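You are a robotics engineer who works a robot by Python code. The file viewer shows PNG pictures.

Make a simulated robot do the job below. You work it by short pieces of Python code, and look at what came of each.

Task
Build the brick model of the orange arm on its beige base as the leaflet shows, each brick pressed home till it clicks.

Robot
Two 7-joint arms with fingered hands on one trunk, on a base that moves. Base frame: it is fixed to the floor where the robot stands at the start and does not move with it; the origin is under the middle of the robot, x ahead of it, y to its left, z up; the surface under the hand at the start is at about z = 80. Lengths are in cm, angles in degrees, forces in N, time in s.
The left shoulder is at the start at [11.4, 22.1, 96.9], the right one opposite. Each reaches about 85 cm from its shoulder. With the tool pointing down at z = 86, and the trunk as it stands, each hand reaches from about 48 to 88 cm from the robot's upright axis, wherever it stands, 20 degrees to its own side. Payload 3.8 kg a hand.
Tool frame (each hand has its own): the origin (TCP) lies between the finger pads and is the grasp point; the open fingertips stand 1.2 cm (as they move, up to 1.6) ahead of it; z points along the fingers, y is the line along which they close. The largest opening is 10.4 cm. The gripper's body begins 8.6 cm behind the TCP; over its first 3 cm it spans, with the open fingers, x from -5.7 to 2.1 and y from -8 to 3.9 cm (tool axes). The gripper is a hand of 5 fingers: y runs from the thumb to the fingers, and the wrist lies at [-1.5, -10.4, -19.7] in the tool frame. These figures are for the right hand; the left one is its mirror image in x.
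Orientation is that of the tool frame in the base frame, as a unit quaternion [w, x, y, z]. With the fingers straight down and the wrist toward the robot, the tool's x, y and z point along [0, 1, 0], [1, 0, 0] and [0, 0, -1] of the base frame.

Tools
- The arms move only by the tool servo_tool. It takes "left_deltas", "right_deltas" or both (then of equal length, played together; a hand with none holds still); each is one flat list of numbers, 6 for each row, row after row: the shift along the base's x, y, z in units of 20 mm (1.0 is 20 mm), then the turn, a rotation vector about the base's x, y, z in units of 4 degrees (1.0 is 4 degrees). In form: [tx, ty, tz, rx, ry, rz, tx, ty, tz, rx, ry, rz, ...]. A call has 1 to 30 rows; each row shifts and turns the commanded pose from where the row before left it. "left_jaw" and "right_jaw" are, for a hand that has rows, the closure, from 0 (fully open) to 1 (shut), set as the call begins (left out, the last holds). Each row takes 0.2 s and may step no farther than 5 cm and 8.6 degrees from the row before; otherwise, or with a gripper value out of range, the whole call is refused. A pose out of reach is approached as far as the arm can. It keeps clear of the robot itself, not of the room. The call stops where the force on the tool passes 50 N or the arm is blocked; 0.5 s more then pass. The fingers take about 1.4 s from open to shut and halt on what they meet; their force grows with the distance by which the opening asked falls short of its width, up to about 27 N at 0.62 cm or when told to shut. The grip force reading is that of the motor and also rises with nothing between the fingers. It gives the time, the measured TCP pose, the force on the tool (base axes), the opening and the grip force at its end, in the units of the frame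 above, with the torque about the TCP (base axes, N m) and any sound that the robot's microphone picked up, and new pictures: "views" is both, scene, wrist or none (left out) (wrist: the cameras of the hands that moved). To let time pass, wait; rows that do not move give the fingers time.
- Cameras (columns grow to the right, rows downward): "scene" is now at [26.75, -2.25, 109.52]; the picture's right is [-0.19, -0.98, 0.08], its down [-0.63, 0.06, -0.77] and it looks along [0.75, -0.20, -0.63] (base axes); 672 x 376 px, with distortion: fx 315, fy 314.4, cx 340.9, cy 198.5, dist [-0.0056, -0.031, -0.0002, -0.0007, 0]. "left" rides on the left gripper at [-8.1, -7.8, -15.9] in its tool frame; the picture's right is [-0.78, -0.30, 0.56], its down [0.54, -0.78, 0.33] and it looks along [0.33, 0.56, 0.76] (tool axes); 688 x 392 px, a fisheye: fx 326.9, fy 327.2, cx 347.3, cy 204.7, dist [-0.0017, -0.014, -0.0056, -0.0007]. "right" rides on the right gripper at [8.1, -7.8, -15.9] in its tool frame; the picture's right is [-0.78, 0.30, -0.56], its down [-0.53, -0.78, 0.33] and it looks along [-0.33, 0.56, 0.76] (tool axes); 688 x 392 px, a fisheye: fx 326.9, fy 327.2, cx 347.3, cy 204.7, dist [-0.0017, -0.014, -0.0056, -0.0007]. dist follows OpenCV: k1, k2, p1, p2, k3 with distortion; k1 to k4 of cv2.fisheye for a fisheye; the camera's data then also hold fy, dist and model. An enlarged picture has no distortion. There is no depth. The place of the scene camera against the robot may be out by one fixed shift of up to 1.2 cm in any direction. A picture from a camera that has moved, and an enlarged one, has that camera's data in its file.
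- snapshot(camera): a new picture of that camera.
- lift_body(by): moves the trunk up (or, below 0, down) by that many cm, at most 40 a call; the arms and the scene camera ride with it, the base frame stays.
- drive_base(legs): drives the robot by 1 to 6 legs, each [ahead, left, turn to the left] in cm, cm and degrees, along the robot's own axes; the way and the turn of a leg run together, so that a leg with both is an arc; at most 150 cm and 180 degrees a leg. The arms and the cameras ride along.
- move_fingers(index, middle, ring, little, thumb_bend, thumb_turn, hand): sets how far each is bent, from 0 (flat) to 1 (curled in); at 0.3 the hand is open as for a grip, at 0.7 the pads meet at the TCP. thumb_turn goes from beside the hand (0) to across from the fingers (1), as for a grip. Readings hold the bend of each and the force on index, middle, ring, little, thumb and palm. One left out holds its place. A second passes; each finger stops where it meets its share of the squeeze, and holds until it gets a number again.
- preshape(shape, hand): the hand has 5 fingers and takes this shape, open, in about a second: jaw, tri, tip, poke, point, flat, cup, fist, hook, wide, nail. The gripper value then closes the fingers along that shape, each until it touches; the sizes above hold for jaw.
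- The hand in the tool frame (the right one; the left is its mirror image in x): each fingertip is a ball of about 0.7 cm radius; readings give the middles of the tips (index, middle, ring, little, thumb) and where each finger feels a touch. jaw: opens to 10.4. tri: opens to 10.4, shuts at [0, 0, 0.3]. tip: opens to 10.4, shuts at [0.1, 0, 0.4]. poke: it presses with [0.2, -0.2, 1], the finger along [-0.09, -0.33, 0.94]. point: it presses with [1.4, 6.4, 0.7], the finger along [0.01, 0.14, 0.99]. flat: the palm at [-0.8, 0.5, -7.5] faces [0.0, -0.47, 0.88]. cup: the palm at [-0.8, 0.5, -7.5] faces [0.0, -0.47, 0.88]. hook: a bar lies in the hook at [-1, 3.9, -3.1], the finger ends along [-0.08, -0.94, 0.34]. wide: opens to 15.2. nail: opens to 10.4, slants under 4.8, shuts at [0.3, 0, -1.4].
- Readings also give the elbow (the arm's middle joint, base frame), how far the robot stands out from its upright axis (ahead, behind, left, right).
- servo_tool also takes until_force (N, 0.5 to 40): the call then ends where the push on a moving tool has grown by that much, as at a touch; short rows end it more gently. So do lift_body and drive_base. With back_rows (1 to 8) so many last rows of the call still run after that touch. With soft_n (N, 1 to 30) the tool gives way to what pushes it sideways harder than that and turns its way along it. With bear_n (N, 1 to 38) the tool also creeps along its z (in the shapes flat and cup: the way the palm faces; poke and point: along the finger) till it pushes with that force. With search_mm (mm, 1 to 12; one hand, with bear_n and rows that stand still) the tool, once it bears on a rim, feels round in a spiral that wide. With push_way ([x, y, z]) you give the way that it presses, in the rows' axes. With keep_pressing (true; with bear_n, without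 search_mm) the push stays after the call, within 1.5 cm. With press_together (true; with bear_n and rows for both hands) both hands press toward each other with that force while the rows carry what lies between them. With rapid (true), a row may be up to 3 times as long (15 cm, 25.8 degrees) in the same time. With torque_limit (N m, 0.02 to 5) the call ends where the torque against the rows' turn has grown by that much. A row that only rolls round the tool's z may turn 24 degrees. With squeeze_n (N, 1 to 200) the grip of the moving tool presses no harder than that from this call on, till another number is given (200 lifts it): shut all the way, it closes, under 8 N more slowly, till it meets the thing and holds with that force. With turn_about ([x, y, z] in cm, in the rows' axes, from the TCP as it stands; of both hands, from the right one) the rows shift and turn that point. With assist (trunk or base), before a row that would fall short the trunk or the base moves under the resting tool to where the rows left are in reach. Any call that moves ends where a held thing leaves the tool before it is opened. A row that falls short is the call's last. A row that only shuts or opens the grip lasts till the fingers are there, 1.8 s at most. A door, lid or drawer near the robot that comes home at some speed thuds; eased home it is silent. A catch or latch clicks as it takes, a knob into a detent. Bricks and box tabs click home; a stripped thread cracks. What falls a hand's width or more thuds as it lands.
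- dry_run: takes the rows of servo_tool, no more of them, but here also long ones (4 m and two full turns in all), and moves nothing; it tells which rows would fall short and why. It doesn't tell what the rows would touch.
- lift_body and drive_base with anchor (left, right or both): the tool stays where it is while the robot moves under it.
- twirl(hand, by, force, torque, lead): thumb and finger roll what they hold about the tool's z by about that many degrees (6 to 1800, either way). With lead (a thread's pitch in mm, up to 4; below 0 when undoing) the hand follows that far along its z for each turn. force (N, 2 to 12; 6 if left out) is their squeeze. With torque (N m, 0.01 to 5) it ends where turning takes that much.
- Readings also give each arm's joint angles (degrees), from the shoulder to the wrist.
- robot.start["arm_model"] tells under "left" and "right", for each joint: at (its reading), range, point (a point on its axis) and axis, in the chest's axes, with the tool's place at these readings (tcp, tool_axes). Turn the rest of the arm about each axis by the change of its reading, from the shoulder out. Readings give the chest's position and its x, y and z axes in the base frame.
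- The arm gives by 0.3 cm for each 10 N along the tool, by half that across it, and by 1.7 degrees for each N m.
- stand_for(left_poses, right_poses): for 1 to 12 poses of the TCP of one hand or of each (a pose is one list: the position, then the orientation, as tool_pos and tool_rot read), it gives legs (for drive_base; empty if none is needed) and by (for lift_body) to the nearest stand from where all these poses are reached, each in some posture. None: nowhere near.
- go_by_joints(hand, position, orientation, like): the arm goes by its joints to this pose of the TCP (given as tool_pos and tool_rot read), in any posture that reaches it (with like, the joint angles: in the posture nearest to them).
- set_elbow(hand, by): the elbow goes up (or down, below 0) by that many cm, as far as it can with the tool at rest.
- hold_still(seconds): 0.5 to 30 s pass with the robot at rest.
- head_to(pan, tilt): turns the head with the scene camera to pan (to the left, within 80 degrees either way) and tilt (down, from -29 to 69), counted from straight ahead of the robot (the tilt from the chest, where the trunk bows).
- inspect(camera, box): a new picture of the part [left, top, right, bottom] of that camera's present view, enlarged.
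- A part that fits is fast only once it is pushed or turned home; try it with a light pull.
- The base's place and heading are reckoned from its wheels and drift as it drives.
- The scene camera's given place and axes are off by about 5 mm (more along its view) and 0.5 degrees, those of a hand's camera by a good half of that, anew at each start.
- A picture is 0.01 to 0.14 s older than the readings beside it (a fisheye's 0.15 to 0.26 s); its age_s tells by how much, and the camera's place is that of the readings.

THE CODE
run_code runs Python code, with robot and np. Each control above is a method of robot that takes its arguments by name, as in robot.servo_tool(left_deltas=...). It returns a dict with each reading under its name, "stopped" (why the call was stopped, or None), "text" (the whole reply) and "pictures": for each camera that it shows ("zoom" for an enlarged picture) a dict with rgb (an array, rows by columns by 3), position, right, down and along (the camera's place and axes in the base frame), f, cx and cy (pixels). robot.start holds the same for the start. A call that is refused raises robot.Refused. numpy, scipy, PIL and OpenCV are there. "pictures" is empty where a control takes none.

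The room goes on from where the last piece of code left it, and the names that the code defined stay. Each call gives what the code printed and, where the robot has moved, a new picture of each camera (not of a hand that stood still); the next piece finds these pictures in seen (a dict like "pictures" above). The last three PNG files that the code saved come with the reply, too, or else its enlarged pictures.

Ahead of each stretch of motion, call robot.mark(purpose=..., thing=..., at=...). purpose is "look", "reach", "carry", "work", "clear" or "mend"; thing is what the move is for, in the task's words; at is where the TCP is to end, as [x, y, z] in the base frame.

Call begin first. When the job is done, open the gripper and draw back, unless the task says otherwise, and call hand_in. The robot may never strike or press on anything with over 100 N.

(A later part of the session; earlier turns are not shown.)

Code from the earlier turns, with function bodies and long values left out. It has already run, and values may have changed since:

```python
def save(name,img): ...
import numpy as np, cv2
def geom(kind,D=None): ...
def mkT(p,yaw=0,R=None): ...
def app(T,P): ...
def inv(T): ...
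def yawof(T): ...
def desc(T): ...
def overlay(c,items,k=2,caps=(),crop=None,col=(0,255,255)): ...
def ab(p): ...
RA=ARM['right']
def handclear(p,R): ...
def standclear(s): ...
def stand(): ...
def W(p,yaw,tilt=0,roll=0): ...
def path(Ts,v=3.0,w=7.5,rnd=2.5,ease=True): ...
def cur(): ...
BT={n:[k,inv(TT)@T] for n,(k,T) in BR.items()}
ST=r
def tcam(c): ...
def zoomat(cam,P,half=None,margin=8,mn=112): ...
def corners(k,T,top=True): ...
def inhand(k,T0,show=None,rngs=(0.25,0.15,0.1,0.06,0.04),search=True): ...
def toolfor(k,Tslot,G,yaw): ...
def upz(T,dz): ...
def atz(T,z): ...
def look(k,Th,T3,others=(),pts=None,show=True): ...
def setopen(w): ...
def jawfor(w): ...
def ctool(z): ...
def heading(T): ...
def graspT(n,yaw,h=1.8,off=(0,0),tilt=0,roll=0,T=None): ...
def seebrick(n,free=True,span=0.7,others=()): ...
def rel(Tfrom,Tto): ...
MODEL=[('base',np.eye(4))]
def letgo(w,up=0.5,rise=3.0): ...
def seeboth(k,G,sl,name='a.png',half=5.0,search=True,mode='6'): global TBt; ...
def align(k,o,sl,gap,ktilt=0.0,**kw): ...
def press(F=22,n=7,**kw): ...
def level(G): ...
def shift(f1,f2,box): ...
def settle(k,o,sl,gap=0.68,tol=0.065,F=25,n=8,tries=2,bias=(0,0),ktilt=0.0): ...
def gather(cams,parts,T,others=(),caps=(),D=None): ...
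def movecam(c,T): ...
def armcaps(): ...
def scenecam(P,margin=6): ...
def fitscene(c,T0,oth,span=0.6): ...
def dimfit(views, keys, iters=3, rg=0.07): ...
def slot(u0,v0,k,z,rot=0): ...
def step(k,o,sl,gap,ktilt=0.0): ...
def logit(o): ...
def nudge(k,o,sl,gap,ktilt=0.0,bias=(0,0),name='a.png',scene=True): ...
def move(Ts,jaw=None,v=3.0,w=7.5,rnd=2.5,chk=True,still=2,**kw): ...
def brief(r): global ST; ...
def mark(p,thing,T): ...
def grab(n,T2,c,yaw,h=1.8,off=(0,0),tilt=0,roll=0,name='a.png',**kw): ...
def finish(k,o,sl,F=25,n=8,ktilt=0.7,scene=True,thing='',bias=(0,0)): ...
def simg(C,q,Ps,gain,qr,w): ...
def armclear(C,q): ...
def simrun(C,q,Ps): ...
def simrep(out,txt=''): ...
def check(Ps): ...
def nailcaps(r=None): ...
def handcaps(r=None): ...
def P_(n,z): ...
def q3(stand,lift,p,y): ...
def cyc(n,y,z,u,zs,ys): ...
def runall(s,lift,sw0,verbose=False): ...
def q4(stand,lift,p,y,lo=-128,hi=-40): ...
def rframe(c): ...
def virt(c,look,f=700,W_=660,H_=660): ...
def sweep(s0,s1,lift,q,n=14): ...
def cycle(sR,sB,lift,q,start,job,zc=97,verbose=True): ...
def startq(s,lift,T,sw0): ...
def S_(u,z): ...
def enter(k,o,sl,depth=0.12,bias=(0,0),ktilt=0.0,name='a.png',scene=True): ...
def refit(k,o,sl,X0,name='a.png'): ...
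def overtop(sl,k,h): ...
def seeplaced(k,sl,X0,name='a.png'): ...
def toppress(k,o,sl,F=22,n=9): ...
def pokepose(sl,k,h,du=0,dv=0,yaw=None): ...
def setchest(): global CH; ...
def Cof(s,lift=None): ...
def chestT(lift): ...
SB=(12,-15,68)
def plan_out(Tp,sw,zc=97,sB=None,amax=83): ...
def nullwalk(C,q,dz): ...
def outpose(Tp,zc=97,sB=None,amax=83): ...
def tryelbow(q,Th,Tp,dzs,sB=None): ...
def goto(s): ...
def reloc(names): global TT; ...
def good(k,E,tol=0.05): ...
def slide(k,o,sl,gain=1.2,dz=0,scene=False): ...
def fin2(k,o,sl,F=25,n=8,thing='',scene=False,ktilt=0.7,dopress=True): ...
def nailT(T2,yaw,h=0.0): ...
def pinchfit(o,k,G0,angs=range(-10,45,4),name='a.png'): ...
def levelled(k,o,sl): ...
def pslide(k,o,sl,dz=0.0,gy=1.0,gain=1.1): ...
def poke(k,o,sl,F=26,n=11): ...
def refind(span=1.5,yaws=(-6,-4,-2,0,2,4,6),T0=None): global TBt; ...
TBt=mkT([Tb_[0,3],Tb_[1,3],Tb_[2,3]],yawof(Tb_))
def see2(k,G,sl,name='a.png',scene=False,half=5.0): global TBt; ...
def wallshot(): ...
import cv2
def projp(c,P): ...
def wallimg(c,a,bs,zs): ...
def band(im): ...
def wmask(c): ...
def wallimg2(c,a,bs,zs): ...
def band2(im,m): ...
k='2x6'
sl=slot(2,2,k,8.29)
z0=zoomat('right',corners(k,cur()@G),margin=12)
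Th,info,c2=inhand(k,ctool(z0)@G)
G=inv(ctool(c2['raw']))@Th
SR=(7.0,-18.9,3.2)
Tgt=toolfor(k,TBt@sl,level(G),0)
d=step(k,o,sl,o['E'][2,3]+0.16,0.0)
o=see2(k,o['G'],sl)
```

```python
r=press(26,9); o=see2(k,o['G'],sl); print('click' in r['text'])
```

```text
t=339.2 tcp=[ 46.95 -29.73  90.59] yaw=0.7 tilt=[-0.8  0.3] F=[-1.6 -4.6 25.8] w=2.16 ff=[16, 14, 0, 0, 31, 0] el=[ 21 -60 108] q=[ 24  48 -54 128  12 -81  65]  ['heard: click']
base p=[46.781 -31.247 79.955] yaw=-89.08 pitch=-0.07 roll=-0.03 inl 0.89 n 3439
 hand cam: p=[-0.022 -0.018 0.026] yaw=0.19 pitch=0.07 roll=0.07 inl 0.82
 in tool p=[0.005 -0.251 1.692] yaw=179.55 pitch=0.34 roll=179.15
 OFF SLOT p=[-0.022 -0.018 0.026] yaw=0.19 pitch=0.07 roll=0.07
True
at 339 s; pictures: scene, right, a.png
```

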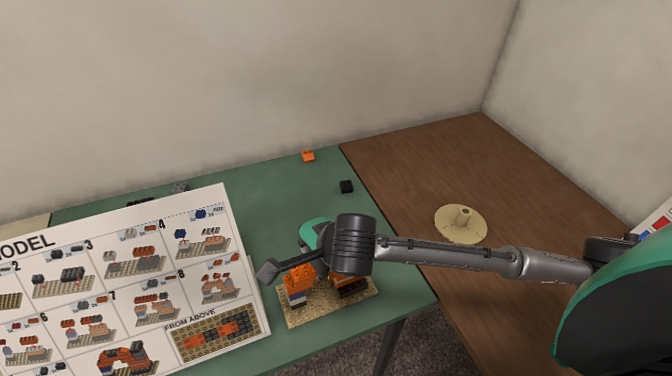

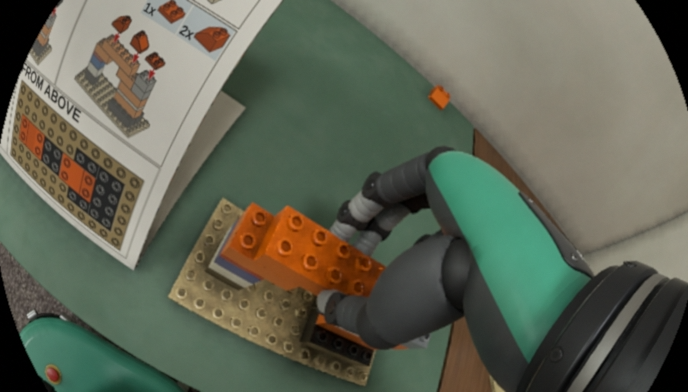

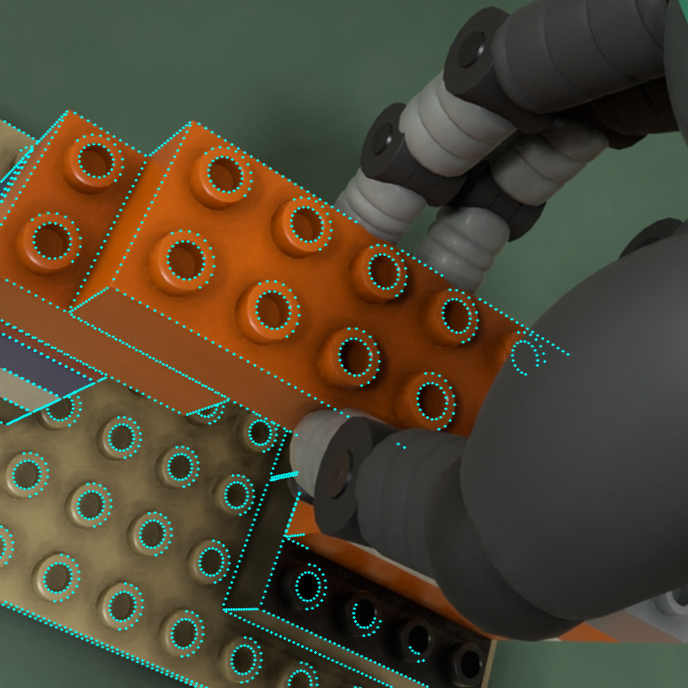

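```python
MODEL.append((k,sl))
mark('clear','orange 2x6 brick',upz(cur(),4))
letgo(4.4,up=1.15,rise=2.8)
z=robot.inspect(camera='right',box=[320,110,480,270])['pictures']['zoom']; cF=tcam(z); save('a.png',z['rgb']); print(ST['right_fingertips'])
cs=scenecam(np.vstack([corners(kk,TBt@Tq) for kk,Tq in MODEL]))
print(type(cs))
```

```text
t=340.7 tcp=[ 46.74 -29.77  93.43] yaw=0.8 tilt=[-0.2 -0. ] F=[-0.5 -0.5 -0.1] w=4.41 ff=[0, 0, 0, 0, 0, 0] el=[ 22 -60 108] q=[ 26  48 -51 131  16 -85  64]  
[[0.88, 2.86, 0.38], [-0.82, 2.9, 0.37], [-2.46, -0.64, -5.73], [-3.74, -0.79, -6.46], [-0.01, -3.13, 0.27]]
<class 'dict'>
at 341 s; pictures: scene, right, a.png
```

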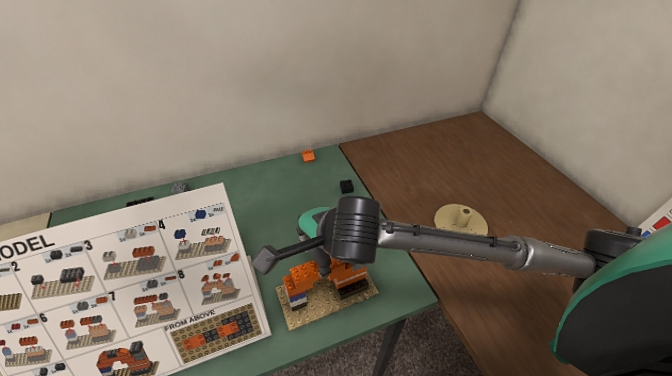

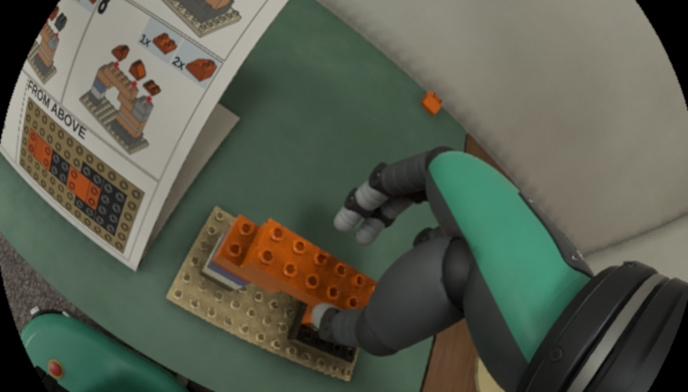

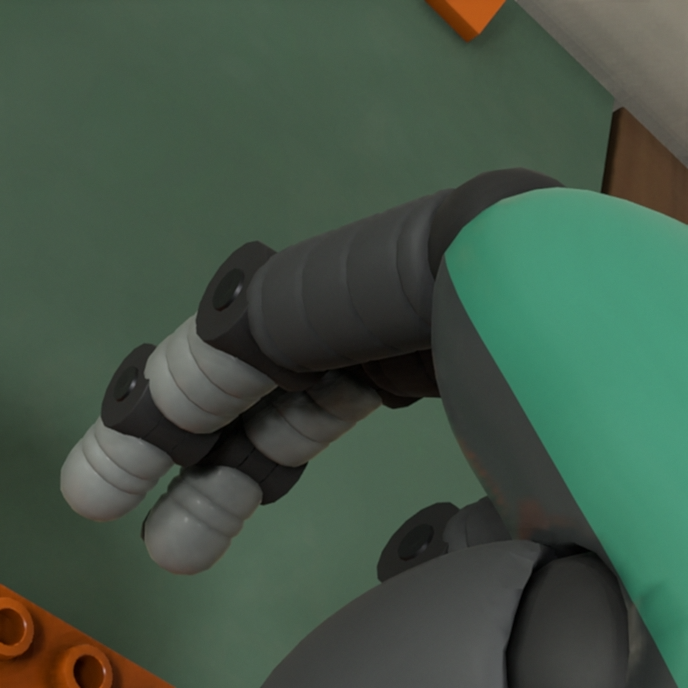

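```python
Tn=ctool(cF['raw'])
def ray_tool(c,u,v):
    d=np.array(c['along'])+np.array(c['right'])*(u-c['cx'])/c['f']+np.array(c['down'])*(v-c['cy'])/c['f']; return app(inv(Tn),c['position']),Tn[:3,:3].T@d
for name,(u,v),xs in [('tip',(103,478),(0.88,)),('DIPcap',(125,383),(1.6,1.8,2.0)),('PIPcap',(228,288),(1.7,1.9,2.1,2.3)),('MCP',(500,240),(1.0,1.3))]:
    p,d=ray_tool(cF,u,v); print(name,[np.round(p+d*(x-p[0])/d[0],2) for x in xs])
q=np.array(ST['right_joint angles'],float); C=Cof(stand())
n='g22B'; k='2x2'; Tp=graspT(n,-20.5,1.85); print(handclear(Tp[:3,3],Tp[:3,:3]))
for s in [(11,-17,42),(11,-16,50),(12,-15,58),SB]:
    To,Th=outpose(Tp,zc=93,sB=s)
    out=simrun(C,q,path([cur(),upz(cur(),1.0),To])); simrep(out,'out %s %s %.0f %s'%(s,np.round(To[:3,3],1),heading(To),np.round(standclear(s),1)))
    tryelbow(out[-1][0],Th,Tp,(0,5),sB=s)
```

```text
tip [array([ 0.88,  2.57, -0.05])]
DIPcap [array([ 1.6 ,  3.49, -1.17]), array([ 1.8 ,  3.14, -1.62]), array([ 2.  ,  2.8 , -2.08])]
PIPcap [array([ 1.7 ,  4.07, -3.56]), array([ 1.9 ,  3.7 , -3.95]), array([ 2.1 ,  3.33, -4.33]), array([ 2.3 ,  2.96, -4.72])]
MCP [array([ 1.  ,  2.88, -8.01]), array([ 1.3 ,  2.42, -8.34])]
(16.490182956167406, -0.7266441055244541)
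out (11, -17, 42) [ 70.9 -54.9  93. ] -60 [12.2  3.4  8.6] err 0.01 arm-leaflet 18.0 lowest 103 body 7.8 joint margin 12 (j4) dq 9 end q=[ 52  31 -39  61  12 -85  76] el=[ 32 -53 112]
elbow +0 sweep [ 3. 12.  4.] err 2.25 arm-leaflet -0.0 lowest 98 body 6.3 joint margin 19 (j4) dq 21 end q=[ 56  22 -44  31   9 -62  76] el=[ 51 -23 113]
elbow +5 sweep [ 7. 12.  4.] err 3.60 arm-leaflet 0.9 lowest 97 body 5.7 joint margin 8 (j4) dq 21 end q=[  69   16 -108   10   71  -48   79] el=[ 50 -18 115]
out (11, -16, 50) [ 64.5 -64.1  93. ] -68 [12.6  3.3  9.4] err 0.00 arm-leaflet 20.3 lowest 103 body 9.4 joint margin 12 (j4) dq 7 end q=[ 42  46 -34  74  18 -88  80] el=[ 27 -60 112]
elbow +0 sweep [ 4. 12.  5.] err 0.01 arm-leaflet 0.4 lowest 97 body 7.7 joint margin 27 (j6) dq 10 end q=[ 52  30 -39  30  12 -60  76] el=[ 53 -20 112]
elbow +5 sweep [ 7. 12.  5.] err 0.01 arm-leaflet 1.8 lowest 97 body 8.1 joint margin 28 (j4) dq 10 end q=[ 58  34 -63  30  31 -58  82] el=[ 54 -21 114]
out (12, -15, 58) [ 56.3 -71.4  93. ] -76 [11.2  2.6 10.5] err 0.01 arm-leaflet 20.3 lowest 103 body 9.4 joint margin 12 (j4) dq 6 end q=[ 26  62 -27  87  28 -87  89] el=[ 20 -66 115]
elbow +0 sweep [ 7. 12.  5.] err 0.01 arm-leaflet 1.0 lowest 97 body 9.6 joint margin 28 (j6) dq 8 end q=[ 35  48 -34  55  20 -67  83] el=[ 56 -25 111]
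elbow +5 sweep [10. 12.  5.] err 0.00 arm-leaflet 4.0 lowest 97 body 10.2 joint margin 34 (j6) dq 8 end q=[ 46  55 -60  55  34 -63  92] el=[ 58 -25 115]
out (12, -15, 68) [ 46.4 -79.1  93. ] -86 [ 8.4  3.5 11.3] err 0.01 arm-leaflet 20.3 lowest 103 body 9.4 joint margin 9 (j4) dq 5 end q=[  7  90 -29  95  49 -73 108] el=[ 14 -70 126]
elbow +0 sweep [11. 12.  5.] err 0.01 arm-leaflet 4.9 lowest 97 body 11.2 joint margin 42 (j6) dq 7 end q=[ 17  65 -31  66  32 -65  94] el=[ 59 -26 115]
elbow +5 sweep [11. 12.  5.] err 10.65 arm-leaflet 11.4 lowest 101 body 11.1 joint margin 0 (j1) dq 13 end q=[-66 121   5  69  71 -38 125] el=[ 62 -17 130]
at 341 s; pictures: none, as the robot has not moved
```

```python
mark('reach','gray 2x2 brick',Tp)
To,Th=outpose(Tp,zc=93.5,sB=SB)
move([upz(cur(),0.8),To],jaw=jawfor(4.4),still=0)
q=np.array(ST['right_joint angles'],float); tryelbow(q,Th,Tp,(0,1,2,3))
```

```text
rows 19 hand-leaflet 9.3 hand-wall 35.7 | ok | err 0.01 arm-leaflet 20.3 lowest 103 body 9.4 joint margin 9 (j4) dq 6 end q=[  7  91 -29  95  50 -74 108] el=[ 14 -70 126]
t=345.0 tcp=[ 46.45 -78.94  93.51] yaw=-85.6 tilt=[0. 0.] F=[ 0.3  0.1 -0.9] w=4.41 ff=[0, 0, 0, 0, 0, 0] el=[ 14 -70 127] q=[  8  92 -30  96  50 -73 108]  
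elbow +0 sweep [12. 12.  5.] err 0.01 arm-leaflet 5.0 lowest 97 body 11.3 joint margin 42 (j6) dq 7 end q=[ 17  66 -32  66  33 -65  94] el=[ 59 -26 115]
elbow +1 sweep [12. 12.  5.] err 0.01 arm-leaflet 3.3 lowest 97 body 10.9 joint margin 38 (j6) dq 12 end q=[ 12  61 -19  66  26 -67  90] el=[ 58 -26 113]
elbow +2 sweep [12. 12.  5.] err 9.32 arm-leaflet 11.6 lowest 102 body 11.5 joint margin 0 (j1) dq 22 end q=[-66 114  13  69  64 -44 123] el=[ 62 -20 129]
elbow +3 sweep [12. 12.  5.] err 8.78 arm-leaflet 11.6 lowest 102 body 11.6 joint margin 0 (j1) dq 19 end q=[-66 112  16  69  62 -46 122] el=[ 62 -21 129]
at 345 s; pictures: scene, right
```

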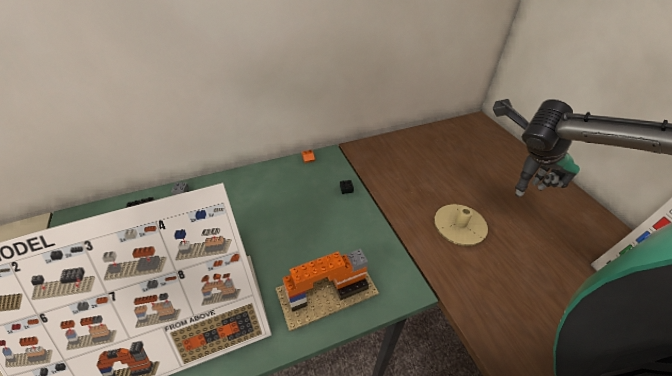

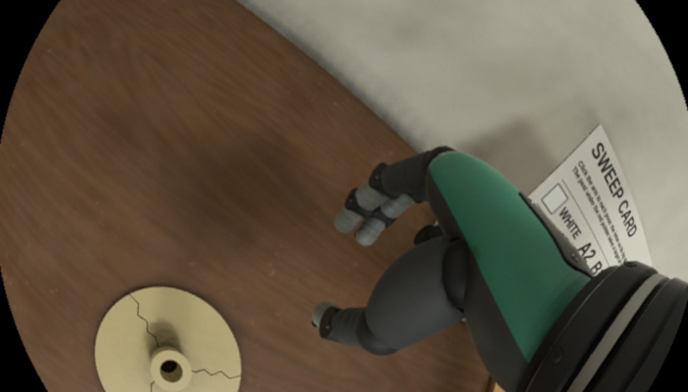

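```python
z=robot.inspect(camera='scene',box=[270,235,390,340])['pictures']['zoom']; save('b.png',z['rgb'])
goto(SB)
reloc(['g22B','k24C'])
WALLV=[]
def wallshot(bs=(-12,2)):
    P=np.array([[94.5,b,z] for b in bs for z in (84,95)])
    z=zoomat('right',P,margin=4); c_=tcam(z); c_['wm']=wmask(c_); WALLV.append(c_); return z
wallshot()
Tp=graspT(n,-20.5,1.85); Tq=upz(Tp,3.6); Tq[0,3]-=1.2
MINWALL=0.0
move([Tq],v=2.0,still=3)
wallshot()
T2,c=seebrick(n)
def wallsweep(i,j,bs=(-16,6),As=np.arange(92,98.1,0.25)):
    b_=np.arange(bs[0],bs[1],0.1); zs=np.arange(84,98,0.1); sc=[]
    for a in As:
        A,m1=wallimg2(WALLV[i],a,b_,zs); B,m2=wallimg2(WALLV[j],a,b_,zs); m=m1&m2
        sc.append(np.corrcoef(band2(A,m)[m].ravel(),band2(B,m)[m].ravel())[0,1])
    print(i,j,np.round(sc,2),'best',As[np.argmax(sc)],round(m.mean(),2))
wallsweep(0,1)
```

```text
t=348.2 tcp=[82.64 -3.61 93.4 ] yaw=-20.0 tilt=[0. 0.] F=[-0.1 -0.1  0.5] w=4.41 ff=[0, 0, 0, 0, 0, 0] el=[ 61 -29 127] q=[  8  91 -30  96  50 -74 108]  
stand [ 11.77 -14.93  68.59] [ 8.4  3.7 11.4]
reloc score 0.36 inl 0.64 shift [-0.15 -0.51 -0.09] yaw -0.10
rows 8 hand-leaflet 11.6 hand-wall 0.5 | ok | err 0.00 arm-leaflet 8.4 lowest 100 body 11.9 joint margin 42 (j6) dq 4 end q=[ 12  75 -31  76  39 -67 100] el=[ 61 -27 119]
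t=351.2 tcp=[87.19 -4.36 85.54] yaw=-20.6 tilt=[ 0.1 -0.1] F=[ 0.7  0.2 -0.4] w=4.41 ff=[0, 0, 0, 0, 0, 0] el=[ 60 -27 119] q=[ 11  75 -31  77  40 -68 100]  
g22B seen: score 0.44 p=[88.689 -4.219 79.968] yaw=-20.89 pitch=0.00 roll=0.00 inl 0.8 n 309 | from map [ 0.2   0.18 -0.  ] -0.4 | in tool [0.61 1.36 5.52]
0 1 [ 0.12  0.16  0.18  0.2   0.19  0.2   0.24  0.22  0.23  0.22  0.23  0.23 -0.32 -0.58 -0.6  -0.62 -0.62 -0.55 -0.36 -0.    0.   -0.36 -0.53 -0.58 -0.64] best 93.5 0.01
at 351 s; pictures: scene, right, left, b.png
```

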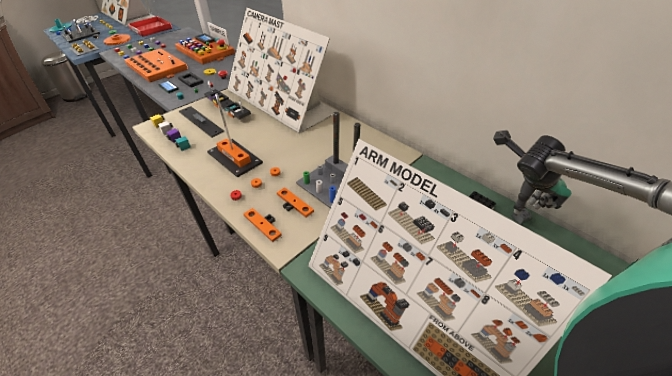

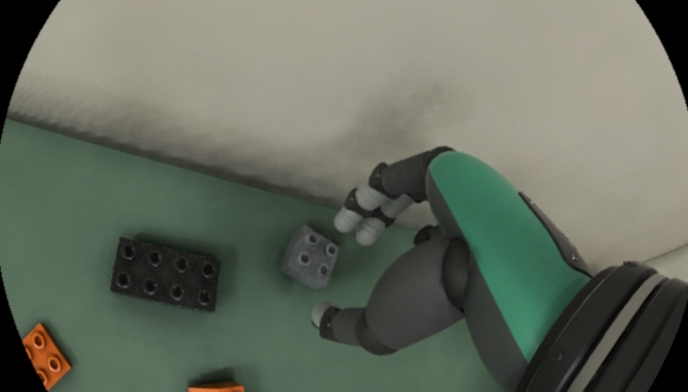

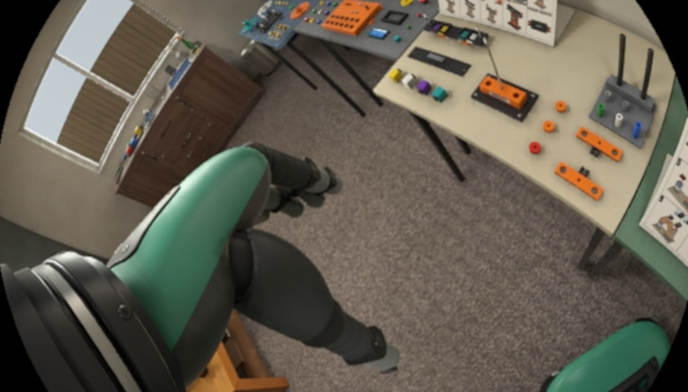

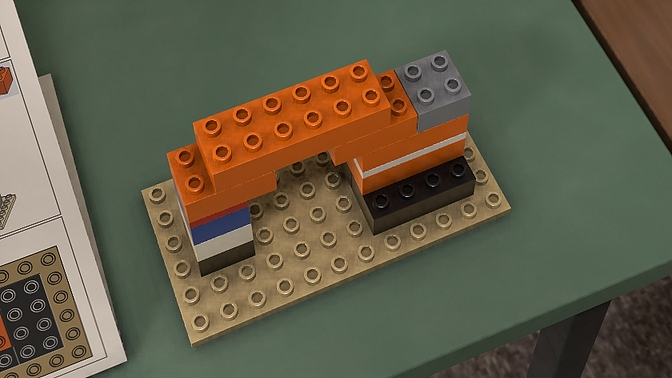

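```python
def wmask(c):
    im=cv2.GaussianBlur(c['rgb'].astype(np.float32),(0,0),1.5); r,g,b=im[...,0],im[...,1],im[...,2]
    med=np.median(r[(np.abs(r-g)<14)&(r>90)])
    m=(r>0.88*med)&(np.abs(r-g)<14)&(r-b>6)
    return cv2.erode(m.astype(np.uint8),np.ones((31,31)))
for c_ in WALLV: c_['wm']=wmask(c_)
wallsweep(0,1)
save('a.png',np.hstack([np.clip((c_['rgb'].astype(float)-np.median(c_['rgb']))*5+128,0,255).astype(np.uint8)//(2-c_['wm'][...,None]) for c_ in WALLV]))
# table's far edge in this frame
z=robot.inspect(camera='right',box=[150,130,350,290])['pictures']['zoom']; cE=tcam(z); save('b.png',z['rgb'])
```

```text
0 1 [0.05 0.06 0.08 0.09 0.11 0.14 0.15 0.19 0.22 0.24 0.27 0.29 0.32 0.34 0.36 0.38 0.38 0.39 0.38 0.35 0.36 0.34 0.32 0.31 0.29] best 96.25 0.64
at 351 s; pictures: a.png, b.png
```

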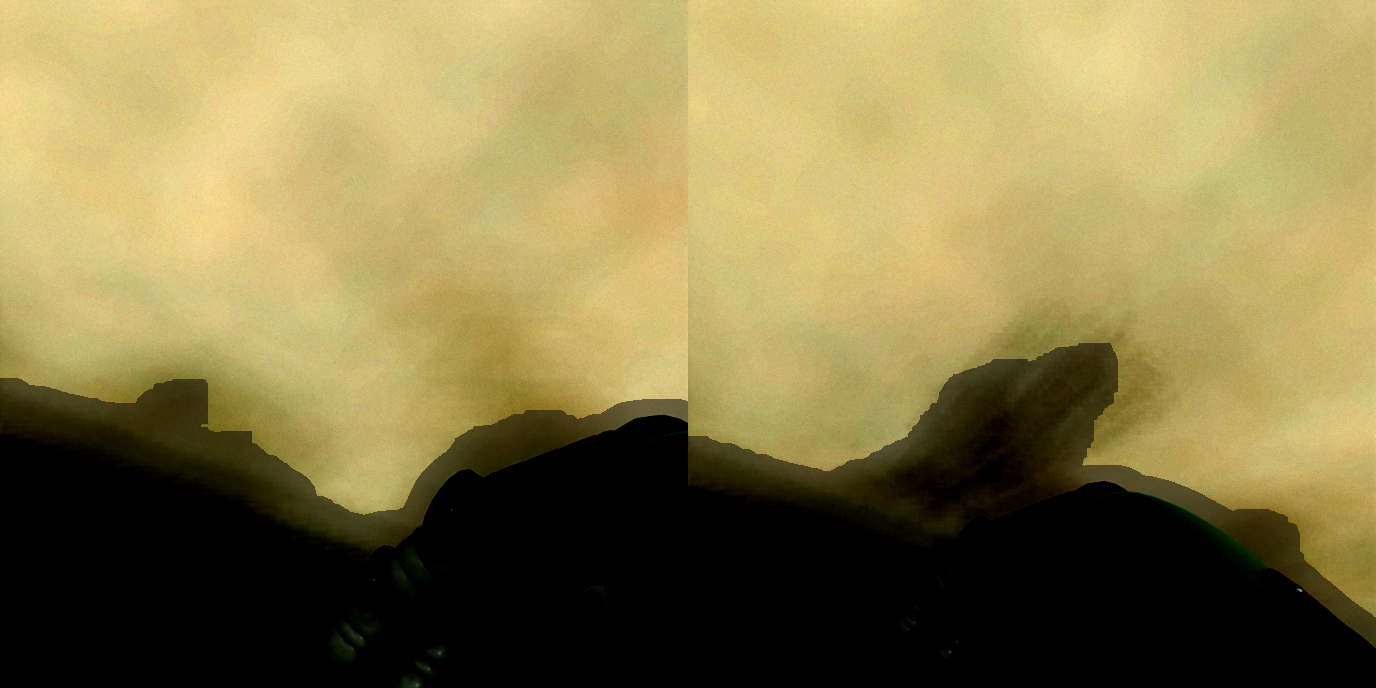

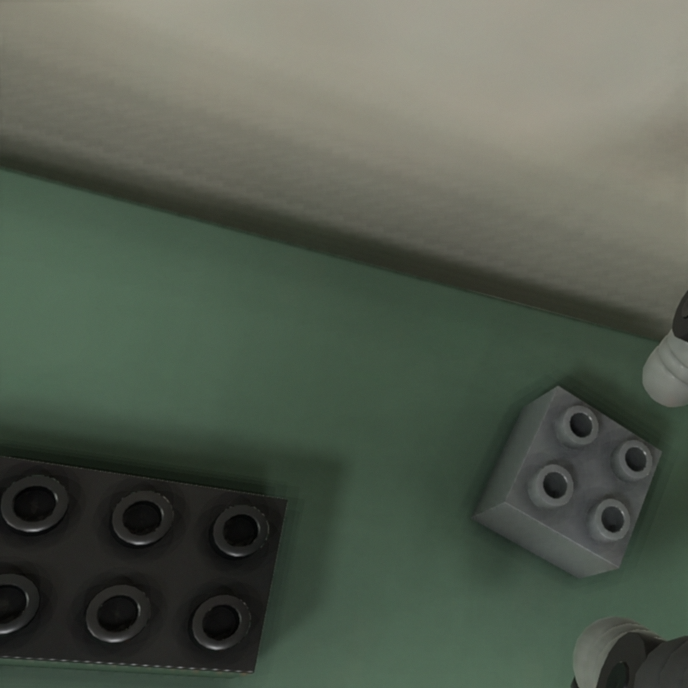

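```python
def chroma(im,m):
    g=np.log(im+1); ch=np.stack([g[...,0]-g[...,1],g[...,1]-g[...,2]],-1); w=m.astype(np.float32)[...,None]
    f=lambda s: cv2.GaussianBlur(ch*w,(0,0),s)/(cv2.GaussianBlur(w,(0,0),s)[...,None]+1e-6)
    return f(3)-f(18)
def wallsweep(i,j,bs=(-16,6),As=np.arange(92,98.1,0.25)):
    b_=np.arange(bs[0],bs[1],0.1); zs=np.arange(84,100,0.1); sc=[]
    for a in As:
        A,m1=wallimg2(WALLV[i],a,b_,zs); B,m2=wallimg2(WALLV[j],a,b_,zs); m=m1&m2
        sc.append(np.corrcoef(chroma(A,m)[m].ravel(),chroma(B,m)[m].ravel())[0,1])
    print(i,j,np.round(sc,2),'best',As[np.argmax(sc)],round(m.mean(),2))
wallsweep(0,1)
for u,v in [(0,168),(300,248),(640,338)]:
    d=np.array(cE['along'])+np.array(cE['right'])*(u-cE['cx'])/cE['f']+np.array(cE['down'])*(v-cE['cy'])/cE['f']; p=np.array(cE['position']); print(np.round(p+d*(79.97-p[2])/d[2],2))
```

```text
0 1 [0.26 0.31 0.35 0.37 0.43 0.46 0.52 0.57 0.61 0.65 0.68 0.71 0.74 0.76 0.77 0.77 0.76 0.74 0.73 0.7  0.68 0.65 0.61 0.57 0.54] best 95.75 0.6
[93.38  8.38 79.97]
[93.34  2.47 79.97]
[93.31 -6.89 79.97]
at 351 s; pictures: none, as the robot has not moved
```

```python
def grab(n,T2,c,yaw,h=1.85,off=(0,0),tilt=0,roll=0,name='a.png',via=2.6,**kw):
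    Tp=graspT(n,yaw,h,off,tilt,roll,T=T2); Tn=ctool(c['raw'])
    way=[rel(Tn,Tp)]
    if np.linalg.norm((Tp[:3,3]-Tn[:3,3])[:2])>0.5: way=[rel(Tn,upz(Tp,via))]+way
    r=move(way,v=1.6,rnd=0.8,chk=False,still=0)
    r=brief(robot.servo_tool(right_deltas=[0]*6,right_jaw=1.0,views='none',**kw))
    if r['right_finger forces'][4]<15: r=brief(robot.servo_tool(right_deltas=[0]*12,views='none'))
    k=BT[n][0]; z0=zoomat('right',corners(k,T2),margin=12)
    Th,info,c2=inhand(k,ctool(z0)@inv(Tp)@T2); G=inv(ctool(c2['raw']))@Th
    print('held inl',info['inl'],'| in tool',desc(G),r.get('right_touch'))
    if name: save(name,overlay(c2,[(k,Th)],k=1,caps=c2['caps']))
    return G
G=grab(n,T2,c,yawof(T2),h=1.85,squeeze_n=200)
```

```text
t=352.4 tcp=[88.66 -4.35 81.78] yaw=-21.0 tilt=[ 0.2 -0. ] F=[-0.1  0.   0.5] w=4.41 ff=[0, 0, 0, 0, 0, 0] el=[ 59 -25 116] q=[ 16  67 -32  66  35 -64  95]  
t=353.9 tcp=[88.65 -4.38 81.78] yaw=-21.0 tilt=[ 0.2 -0. ] F=[ 0.8 -0.2  0.1] w=2.36 ff=[13, 12, 0, 0, 25, 0] el=[ 59 -25 116] q=[ 16  67 -32  66  35 -64  95]  
held inl 0.72 | in tool p=[-0.120 -0.039 1.764] yaw=88.70 pitch=-1.28 roll=179.81 [[0.91, 1.57, 0.39], [-0.87, 1.6, 0.3], None, None, [0.02, -1.62, 0.31]]
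at 354 s; pictures: scene, right, a.png
```

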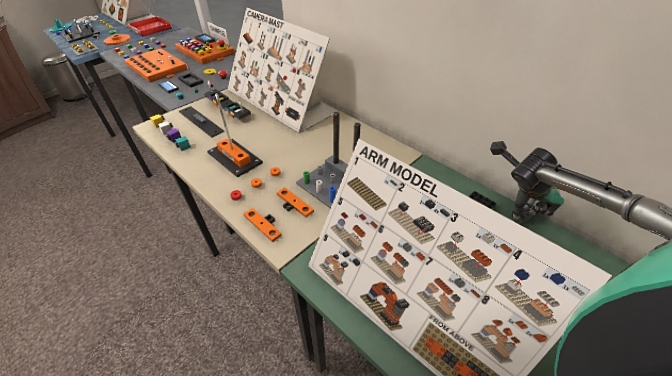

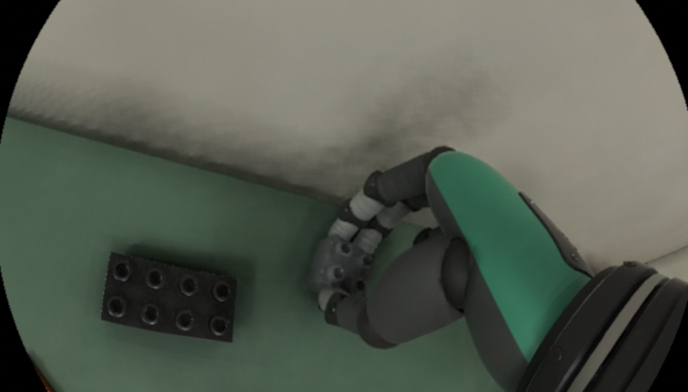

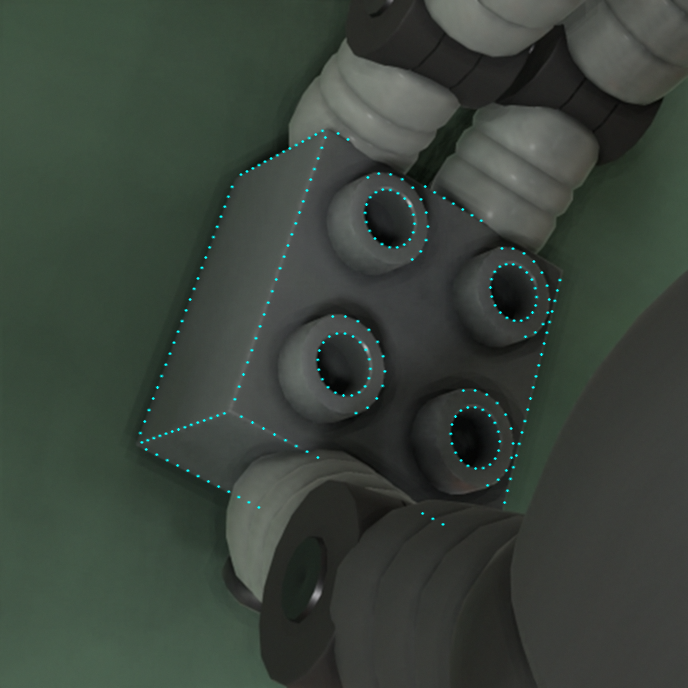

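```python
sl=slot(9,2,k,8.29)
Tgt=toolfor(k,TBt@sl,level(G),0); mark('carry','gray 2x2 brick',Tgt); print(desc(Tgt))
MINWALL=-1.5
T1=cur(); Tu=upz(T1,3); Tu[0,3]-=0.6
move([Tu,W([81,-6,93.5],-5)],still=0)
MINWALL=0.5
q=np.array(ST['right_joint angles'],float)
sw,Tend=sweep(tuple(stand()),SR,27,q); print(sw,np.round(Tend[:3,3],1),heading(Tend))
way=[W([47,-46,94],-12),atz(Tgt,93.8),upz(Tgt,1.6)]
simrep(simrun(Cof(SR),q,path([Tend]+way)))
```

```text
p=[46.923 -37.526 90.619] yaw=89.61 pitch=0.00 roll=180.00
rows 7 hand-leaflet 9.9 hand-wall -0.9 | ok | err 0.01 arm-leaflet 5.4 lowest 97 body 11.4 joint margin 37 (j2) dq 11 end q=[ -1 110 -39 106  53 -49 113] el=[ 60 -29 136]
t=355.8 tcp=[80.97 -6.03 93.5 ] yaw=-5.1 tilt=[-0.4 -0.1] F=[-0.5 -0.1 -0.2] w=2.35 ff=[13, 11, 0, 0, 24, 0] el=[ 60 -29 135] q=[  1 110 -40 106  52 -50 112]  
[9.26 9.59 6.64] [ 43.6 -78.1  93.8] -70.4924226802819
 err 0.01 arm-leaflet 24.4 lowest 106 body 10.7 joint margin 10 (j4) dq 9 end q=[  9  59 -33 133  20 -74  59] el=[ 16 -65 111]
at 356 s; pictures: scene, right
```

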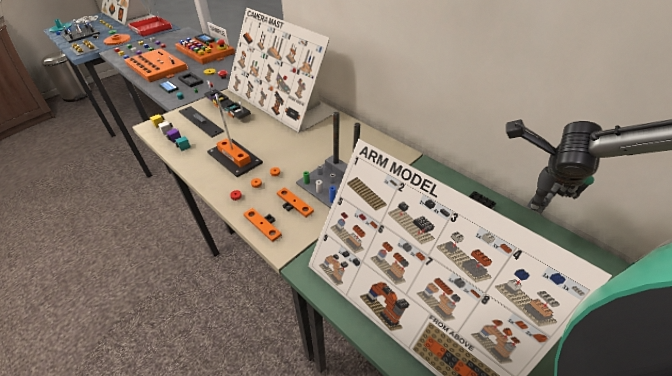

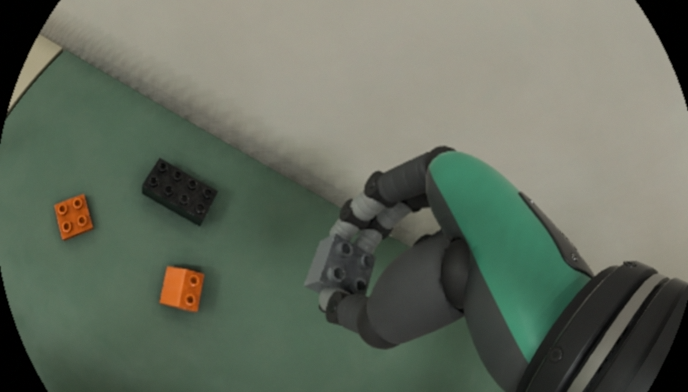

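```python
goto(SR)
move(way,still=3)
o=see2(k,G,sl)
```

```text
t=359.1 tcp=[ 42.5  -79.06  93.39] yaw=-71.4 tilt=[-0.4  0. ] F=[-0.1 -0.4  0.4] w=2.35 ff=[13, 11, 0, 0, 24, 0] el=[ 13 -69 135] q=[  1 110 -40 106  52 -50 112]  
stand [  6.88 -19.02   1.79] [10.6 12.7 13.5]
rows 17 hand-leaflet 17.1 hand-wall 40.7 | ok | err 0.01 arm-leaflet 24.4 lowest 105 body 10.5 joint margin 10 (j4) dq 10 end q=[ 11  57 -35 132  20 -75  58] el=[ 16 -64 110]
t=363.8 tcp=[ 46.87 -37.51  92.18] yaw=-0.7 tilt=[-0.   0.2] F=[-0.3  0.9 -0.3] w=2.34 ff=[13, 12, 0, 0, 25, 0] el=[ 16 -65 111] q=[ 12  58 -36 132  20 -75  59]  
base p=[46.653 -31.215 80.064] yaw=-88.86 pitch=-0.05 roll=-0.00 inl 0.81 n 2469
 hand cam: p=[0.061 -0.054 1.614] yaw=0.22 pitch=-0.78 roll=-0.47 inl 0.82
 in tool p=[-0.218 -0.056 1.709] yaw=88.04 pitch=-0.62 roll=178.92
 OFF SLOT p=[0.061 -0.054 1.614] yaw=0.22 pitch=-0.78 roll=-0.47
at 364 s; pictures: scene, right, left, a.png
```

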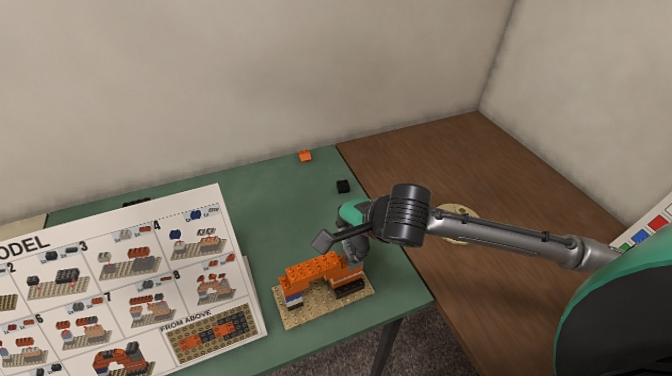

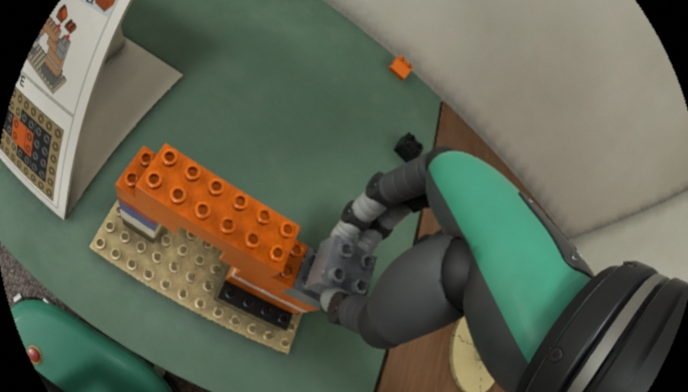

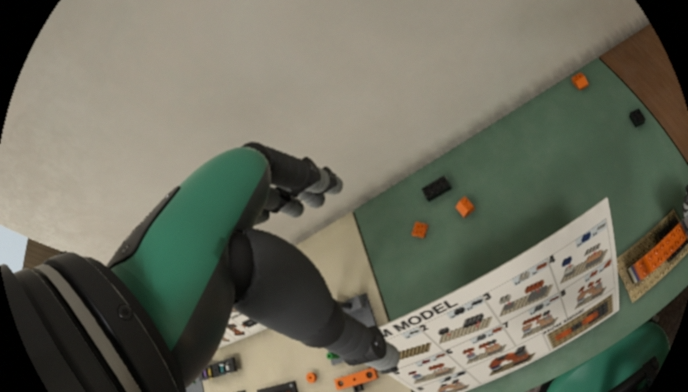

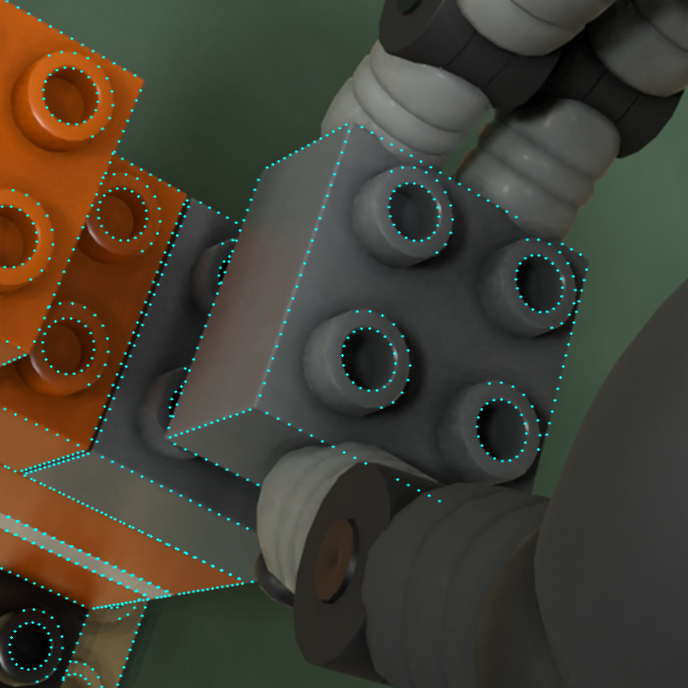

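```python
def fin3(k,o,sl,F=22,n=7,thing='',B=(0,0,0),ktilt=0.7,dopress=True):
    sb=sl@mkT(list(B)); o['E']=inv(mkT(list(B)))@o['E']
    mark('work',thing,upz(cur(),-o['E'][2,3]))
    if o['E'][2,3]>0.8: o=nudge(k,o,sb,0.58,ktilt=ktilt,scene=False)
    o=enter(k,o,sb,depth=0.2,ktilt=0,scene=False,bias=(-0.015,-0.01))
    ok=lambda E:(good(k,E,0.04) and E[2,3]<0.40) or (good(k,E,0.07) and E[2,3]<0.355)
    for i in range(2):
        E=o['E']
        if ok(E) or np.abs(E[:2,3]).max()>0.2: break
        Fz=ST['right_ft_force'][2]
        o=slide(k,o,sb,gain=1.1,dz=0.04*(Fz-2.2) if Fz>1.0 else -0.12)
    o['click']=False
    if dopress and ok(o['E']):
        r=press(F,n); o=see2(k,o['G'],sb); o['click']='click' in r['text']
    else: print('NOT PRESSED')
    print('click',o['click']); return o
o=fin3(k,o,sl,22,7,'gray 2x2 brick',B=(-0.04,-0.03,0.06))
```

```text
t=364.9 tcp=[ 46.81 -37.42  91.35] yaw=-0.6 tilt=[-0.2  0.6] F=[-0.1  1.   0.4] w=2.29 ff=[13, 12, 0, 0, 25, 0] el=[ 16 -65 111] q=[ 11  58 -36 131  19 -73  59]  
base p=[46.678 -31.085 79.941] yaw=-88.84 pitch=-0.17 roll=-0.09 inl 0.79 n 2449
 hand cam: p=[0.033 -0.107 0.679] yaw=1.58 pitch=0.22 roll=-0.17 inl 0.83
 in tool p=[-0.145 -0.071 1.694] yaw=86.65 pitch=-0.57 roll=179.50
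 OFF SLOT p=[0.033 -0.107 0.679] yaw=1.58 pitch=0.22 roll=-0.17
t=366.2 tcp=[ 46.91 -37.31  91.  ] yaw=-2.1 tilt=[-0.2  0.6] F=[-0.3 -1.   4.6] w=2.29 ff=[14, 12, 0, 0, 26, 0] el=[ 16 -64 110] q=[ 11  56 -37 131  17 -74  60]  
base p=[46.718 -31.233 79.957] yaw=-88.80 pitch=-0.18 roll=-0.14 inl 0.80 n 2451
 hand cam: p=[-0.056 -0.047 0.390] yaw=-0.44 pitch=-0.38 roll=-0.36 inl 0.81
 in tool p=[-0.137 -0.086 1.647] yaw=87.18 pitch=-0.81 roll=178.92
 OFF SLOT p=[-0.056 -0.047 0.390] yaw=-0.44 pitch=-0.38 roll=-0.36
t=367.4 tcp=[ 46.92 -37.36  91.  ] yaw=-2.1 tilt=[-0.2  0.6] F=[-0.5 -0.1  1.3] w=2.29 ff=[14, 12, 0, 0, 26, 0] el=[ 15 -64 110] q=[ 11  57 -37 131  18 -74  60]  
base p=[46.698 -31.185 79.954] yaw=-88.92 pitch=-0.17 roll=-0.12 inl 0.79 n 2396
 hand cam: p=[0.011 -0.000 0.367] yaw=-0.40 pitch=-0.23 roll=-0.24 inl 0.81
 in tool p=[-0.116 -0.085 1.673] yaw=87.29 pitch=-0.59 roll=179.08
 OFF SLOT p=[0.011 -0.000 0.367] yaw=-0.40 pitch=-0.23 roll=-0.24
t=369.0 tcp=[ 47.07 -37.33  90.56] yaw=-2.0 tilt=[-0.8  0.8] F=[-2.9 -1.  20.8] w=2.38 ff=[14, 13, 0, 0, 30, 0] el=[ 15 -64 110] q=[ 10  56 -37 130  16 -72  61]  ['heard: click']
base p=[46.845 -31.155 79.997] yaw=-89.20 pitch=0.02 roll=-0.03 inl 0.80 n 2371
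 hand cam: p=[-0.095 -0.070 0.111] yaw=-0.60 pitch=0.83 roll=-0.44 inl 0.65
 in tool p=[-0.034 -0.208 1.399] yaw=87.78 pitch=-1.45 roll=-179.92
 OFF SLOT p=[-0.095 -0.070 0.111] yaw=-0.60 pitch=0.83 roll=-0.44
click True
at 369 s; pictures: scene, right, a.png
```

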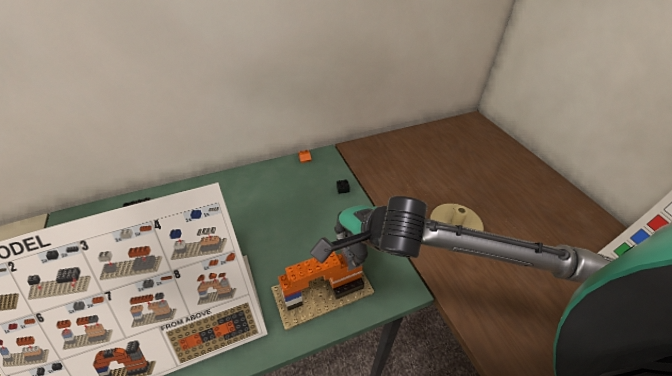

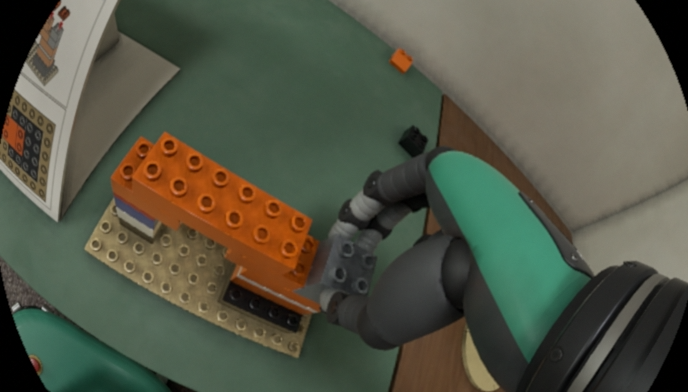

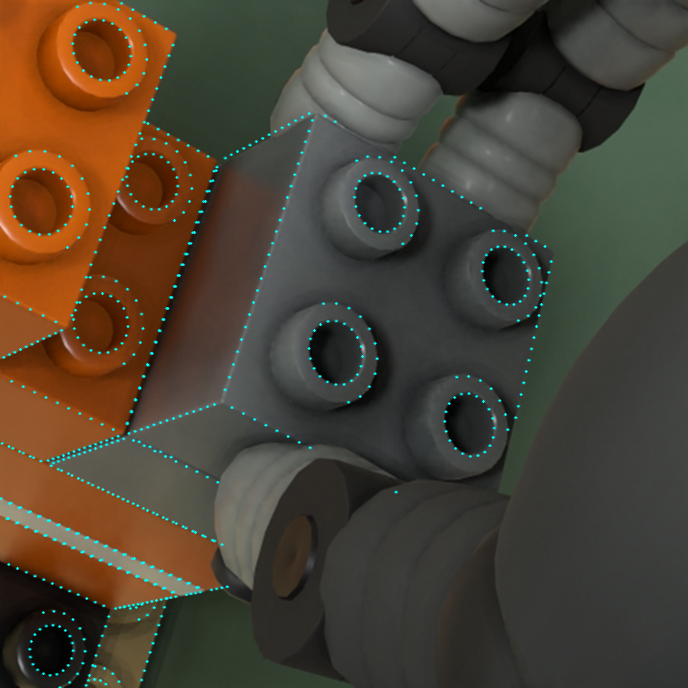

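```python
MODEL.append((k,sl))
mark('clear','gray 2x2 brick',upz(cur(),4))
letgo(4.6,up=1.0,rise=2.8)
print(RA.rng.T)
g=geom('slope'); print({kk:(v if np.size(v)<12 else np.shape(v)) for kk,v in g.items() if not isinstance(v,list)}); print(np.round(corners('slope',np.eye(4)),2))
for y in (10.4,190.4):
    Tp=graspT('slB',y,1.35); print(y,handclear(Tp[:3,3],Tp[:3,:3]))
    for s in [(11,-16,50),SB,(12,-12,68),(12,-10,80),(12,-8,90),(12,-14,90)]:
        print('  ',s,np.round(q4(s,27,Tp[:3,3],y),1),np.round(standclear(s),1))
```

```text
t=370.6 tcp=[ 46.96 -37.44  93.21] yaw=-2.1 tilt=[-0.3  0.5] F=[-0.5 -0.5 -0.8] w=4.67 ff=[0, 0, 0, 0, 0, 0] el=[ 16 -65 111] q=[ 12  57 -35 133  20 -76  60]  
[[ -66.  -23. -147.    2. -164. -115. -172.]
 [ 170.  147.  147.  144.  164.  115.  172.]]
{'L': 1.5675000000000001, 'W': 1.5675000000000001, 'H': 1.9, 'st': array([[ 0.8, -0.8],
       [ 0.8,  0.8]]), 'pl': (7, 4)}
[[-1.57 -1.57  0.  ]
 [-1.57 -1.57  2.3 ]
 [-1.57  1.57  0.  ]
 [-1.57  1.57  2.3 ]
 [ 1.57 -1.57  0.  ]
 [ 1.57 -1.57  2.3 ]
 [ 1.57  1.57  0.  ]
 [ 1.57  1.57  2.3 ]]
10.4 (6.965701572769051, 9.754955073637195)
   (11, -16, 50) [   4.  -124.4] [12.6  3.3  9.4]
   (12, -15, 68) [   5.5 -120.4] [ 8.4  3.5 11.3]
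   (12, -12, 68) [   5.5 -122.7] [ 9.5  3.5 14.3]
   (12, -10, 80) [  2.  -94.7] [ 7.3  5.1 18. ]
   (12, -8, 90) [ -2.1 -79.6] [ 8.6  7.  22. ]
   (12, -14, 90) [  1.3 -90.1] [ 3.7  7.  16. ]
190.4 (22.43410905405121, 0.6230750696283138)
   (11, -16, 50) [-9  0] [12.6  3.3  9.4]
   (12, -15, 68) [-9  0] [ 8.4  3.5 11.3]
   (12, -12, 68) [-9  0] [ 9.5  3.5 14.3]
   (12, -10, 80) [-9  0] [ 7.3  5.1 18. ]
   (12, -8, 90) [   4.6 -104.1] [ 8.6  7.  22. ]
   (12, -14, 90) [-9  0] [ 3.7  7.  16. ]
at 371 s; pictures: scene, right
```

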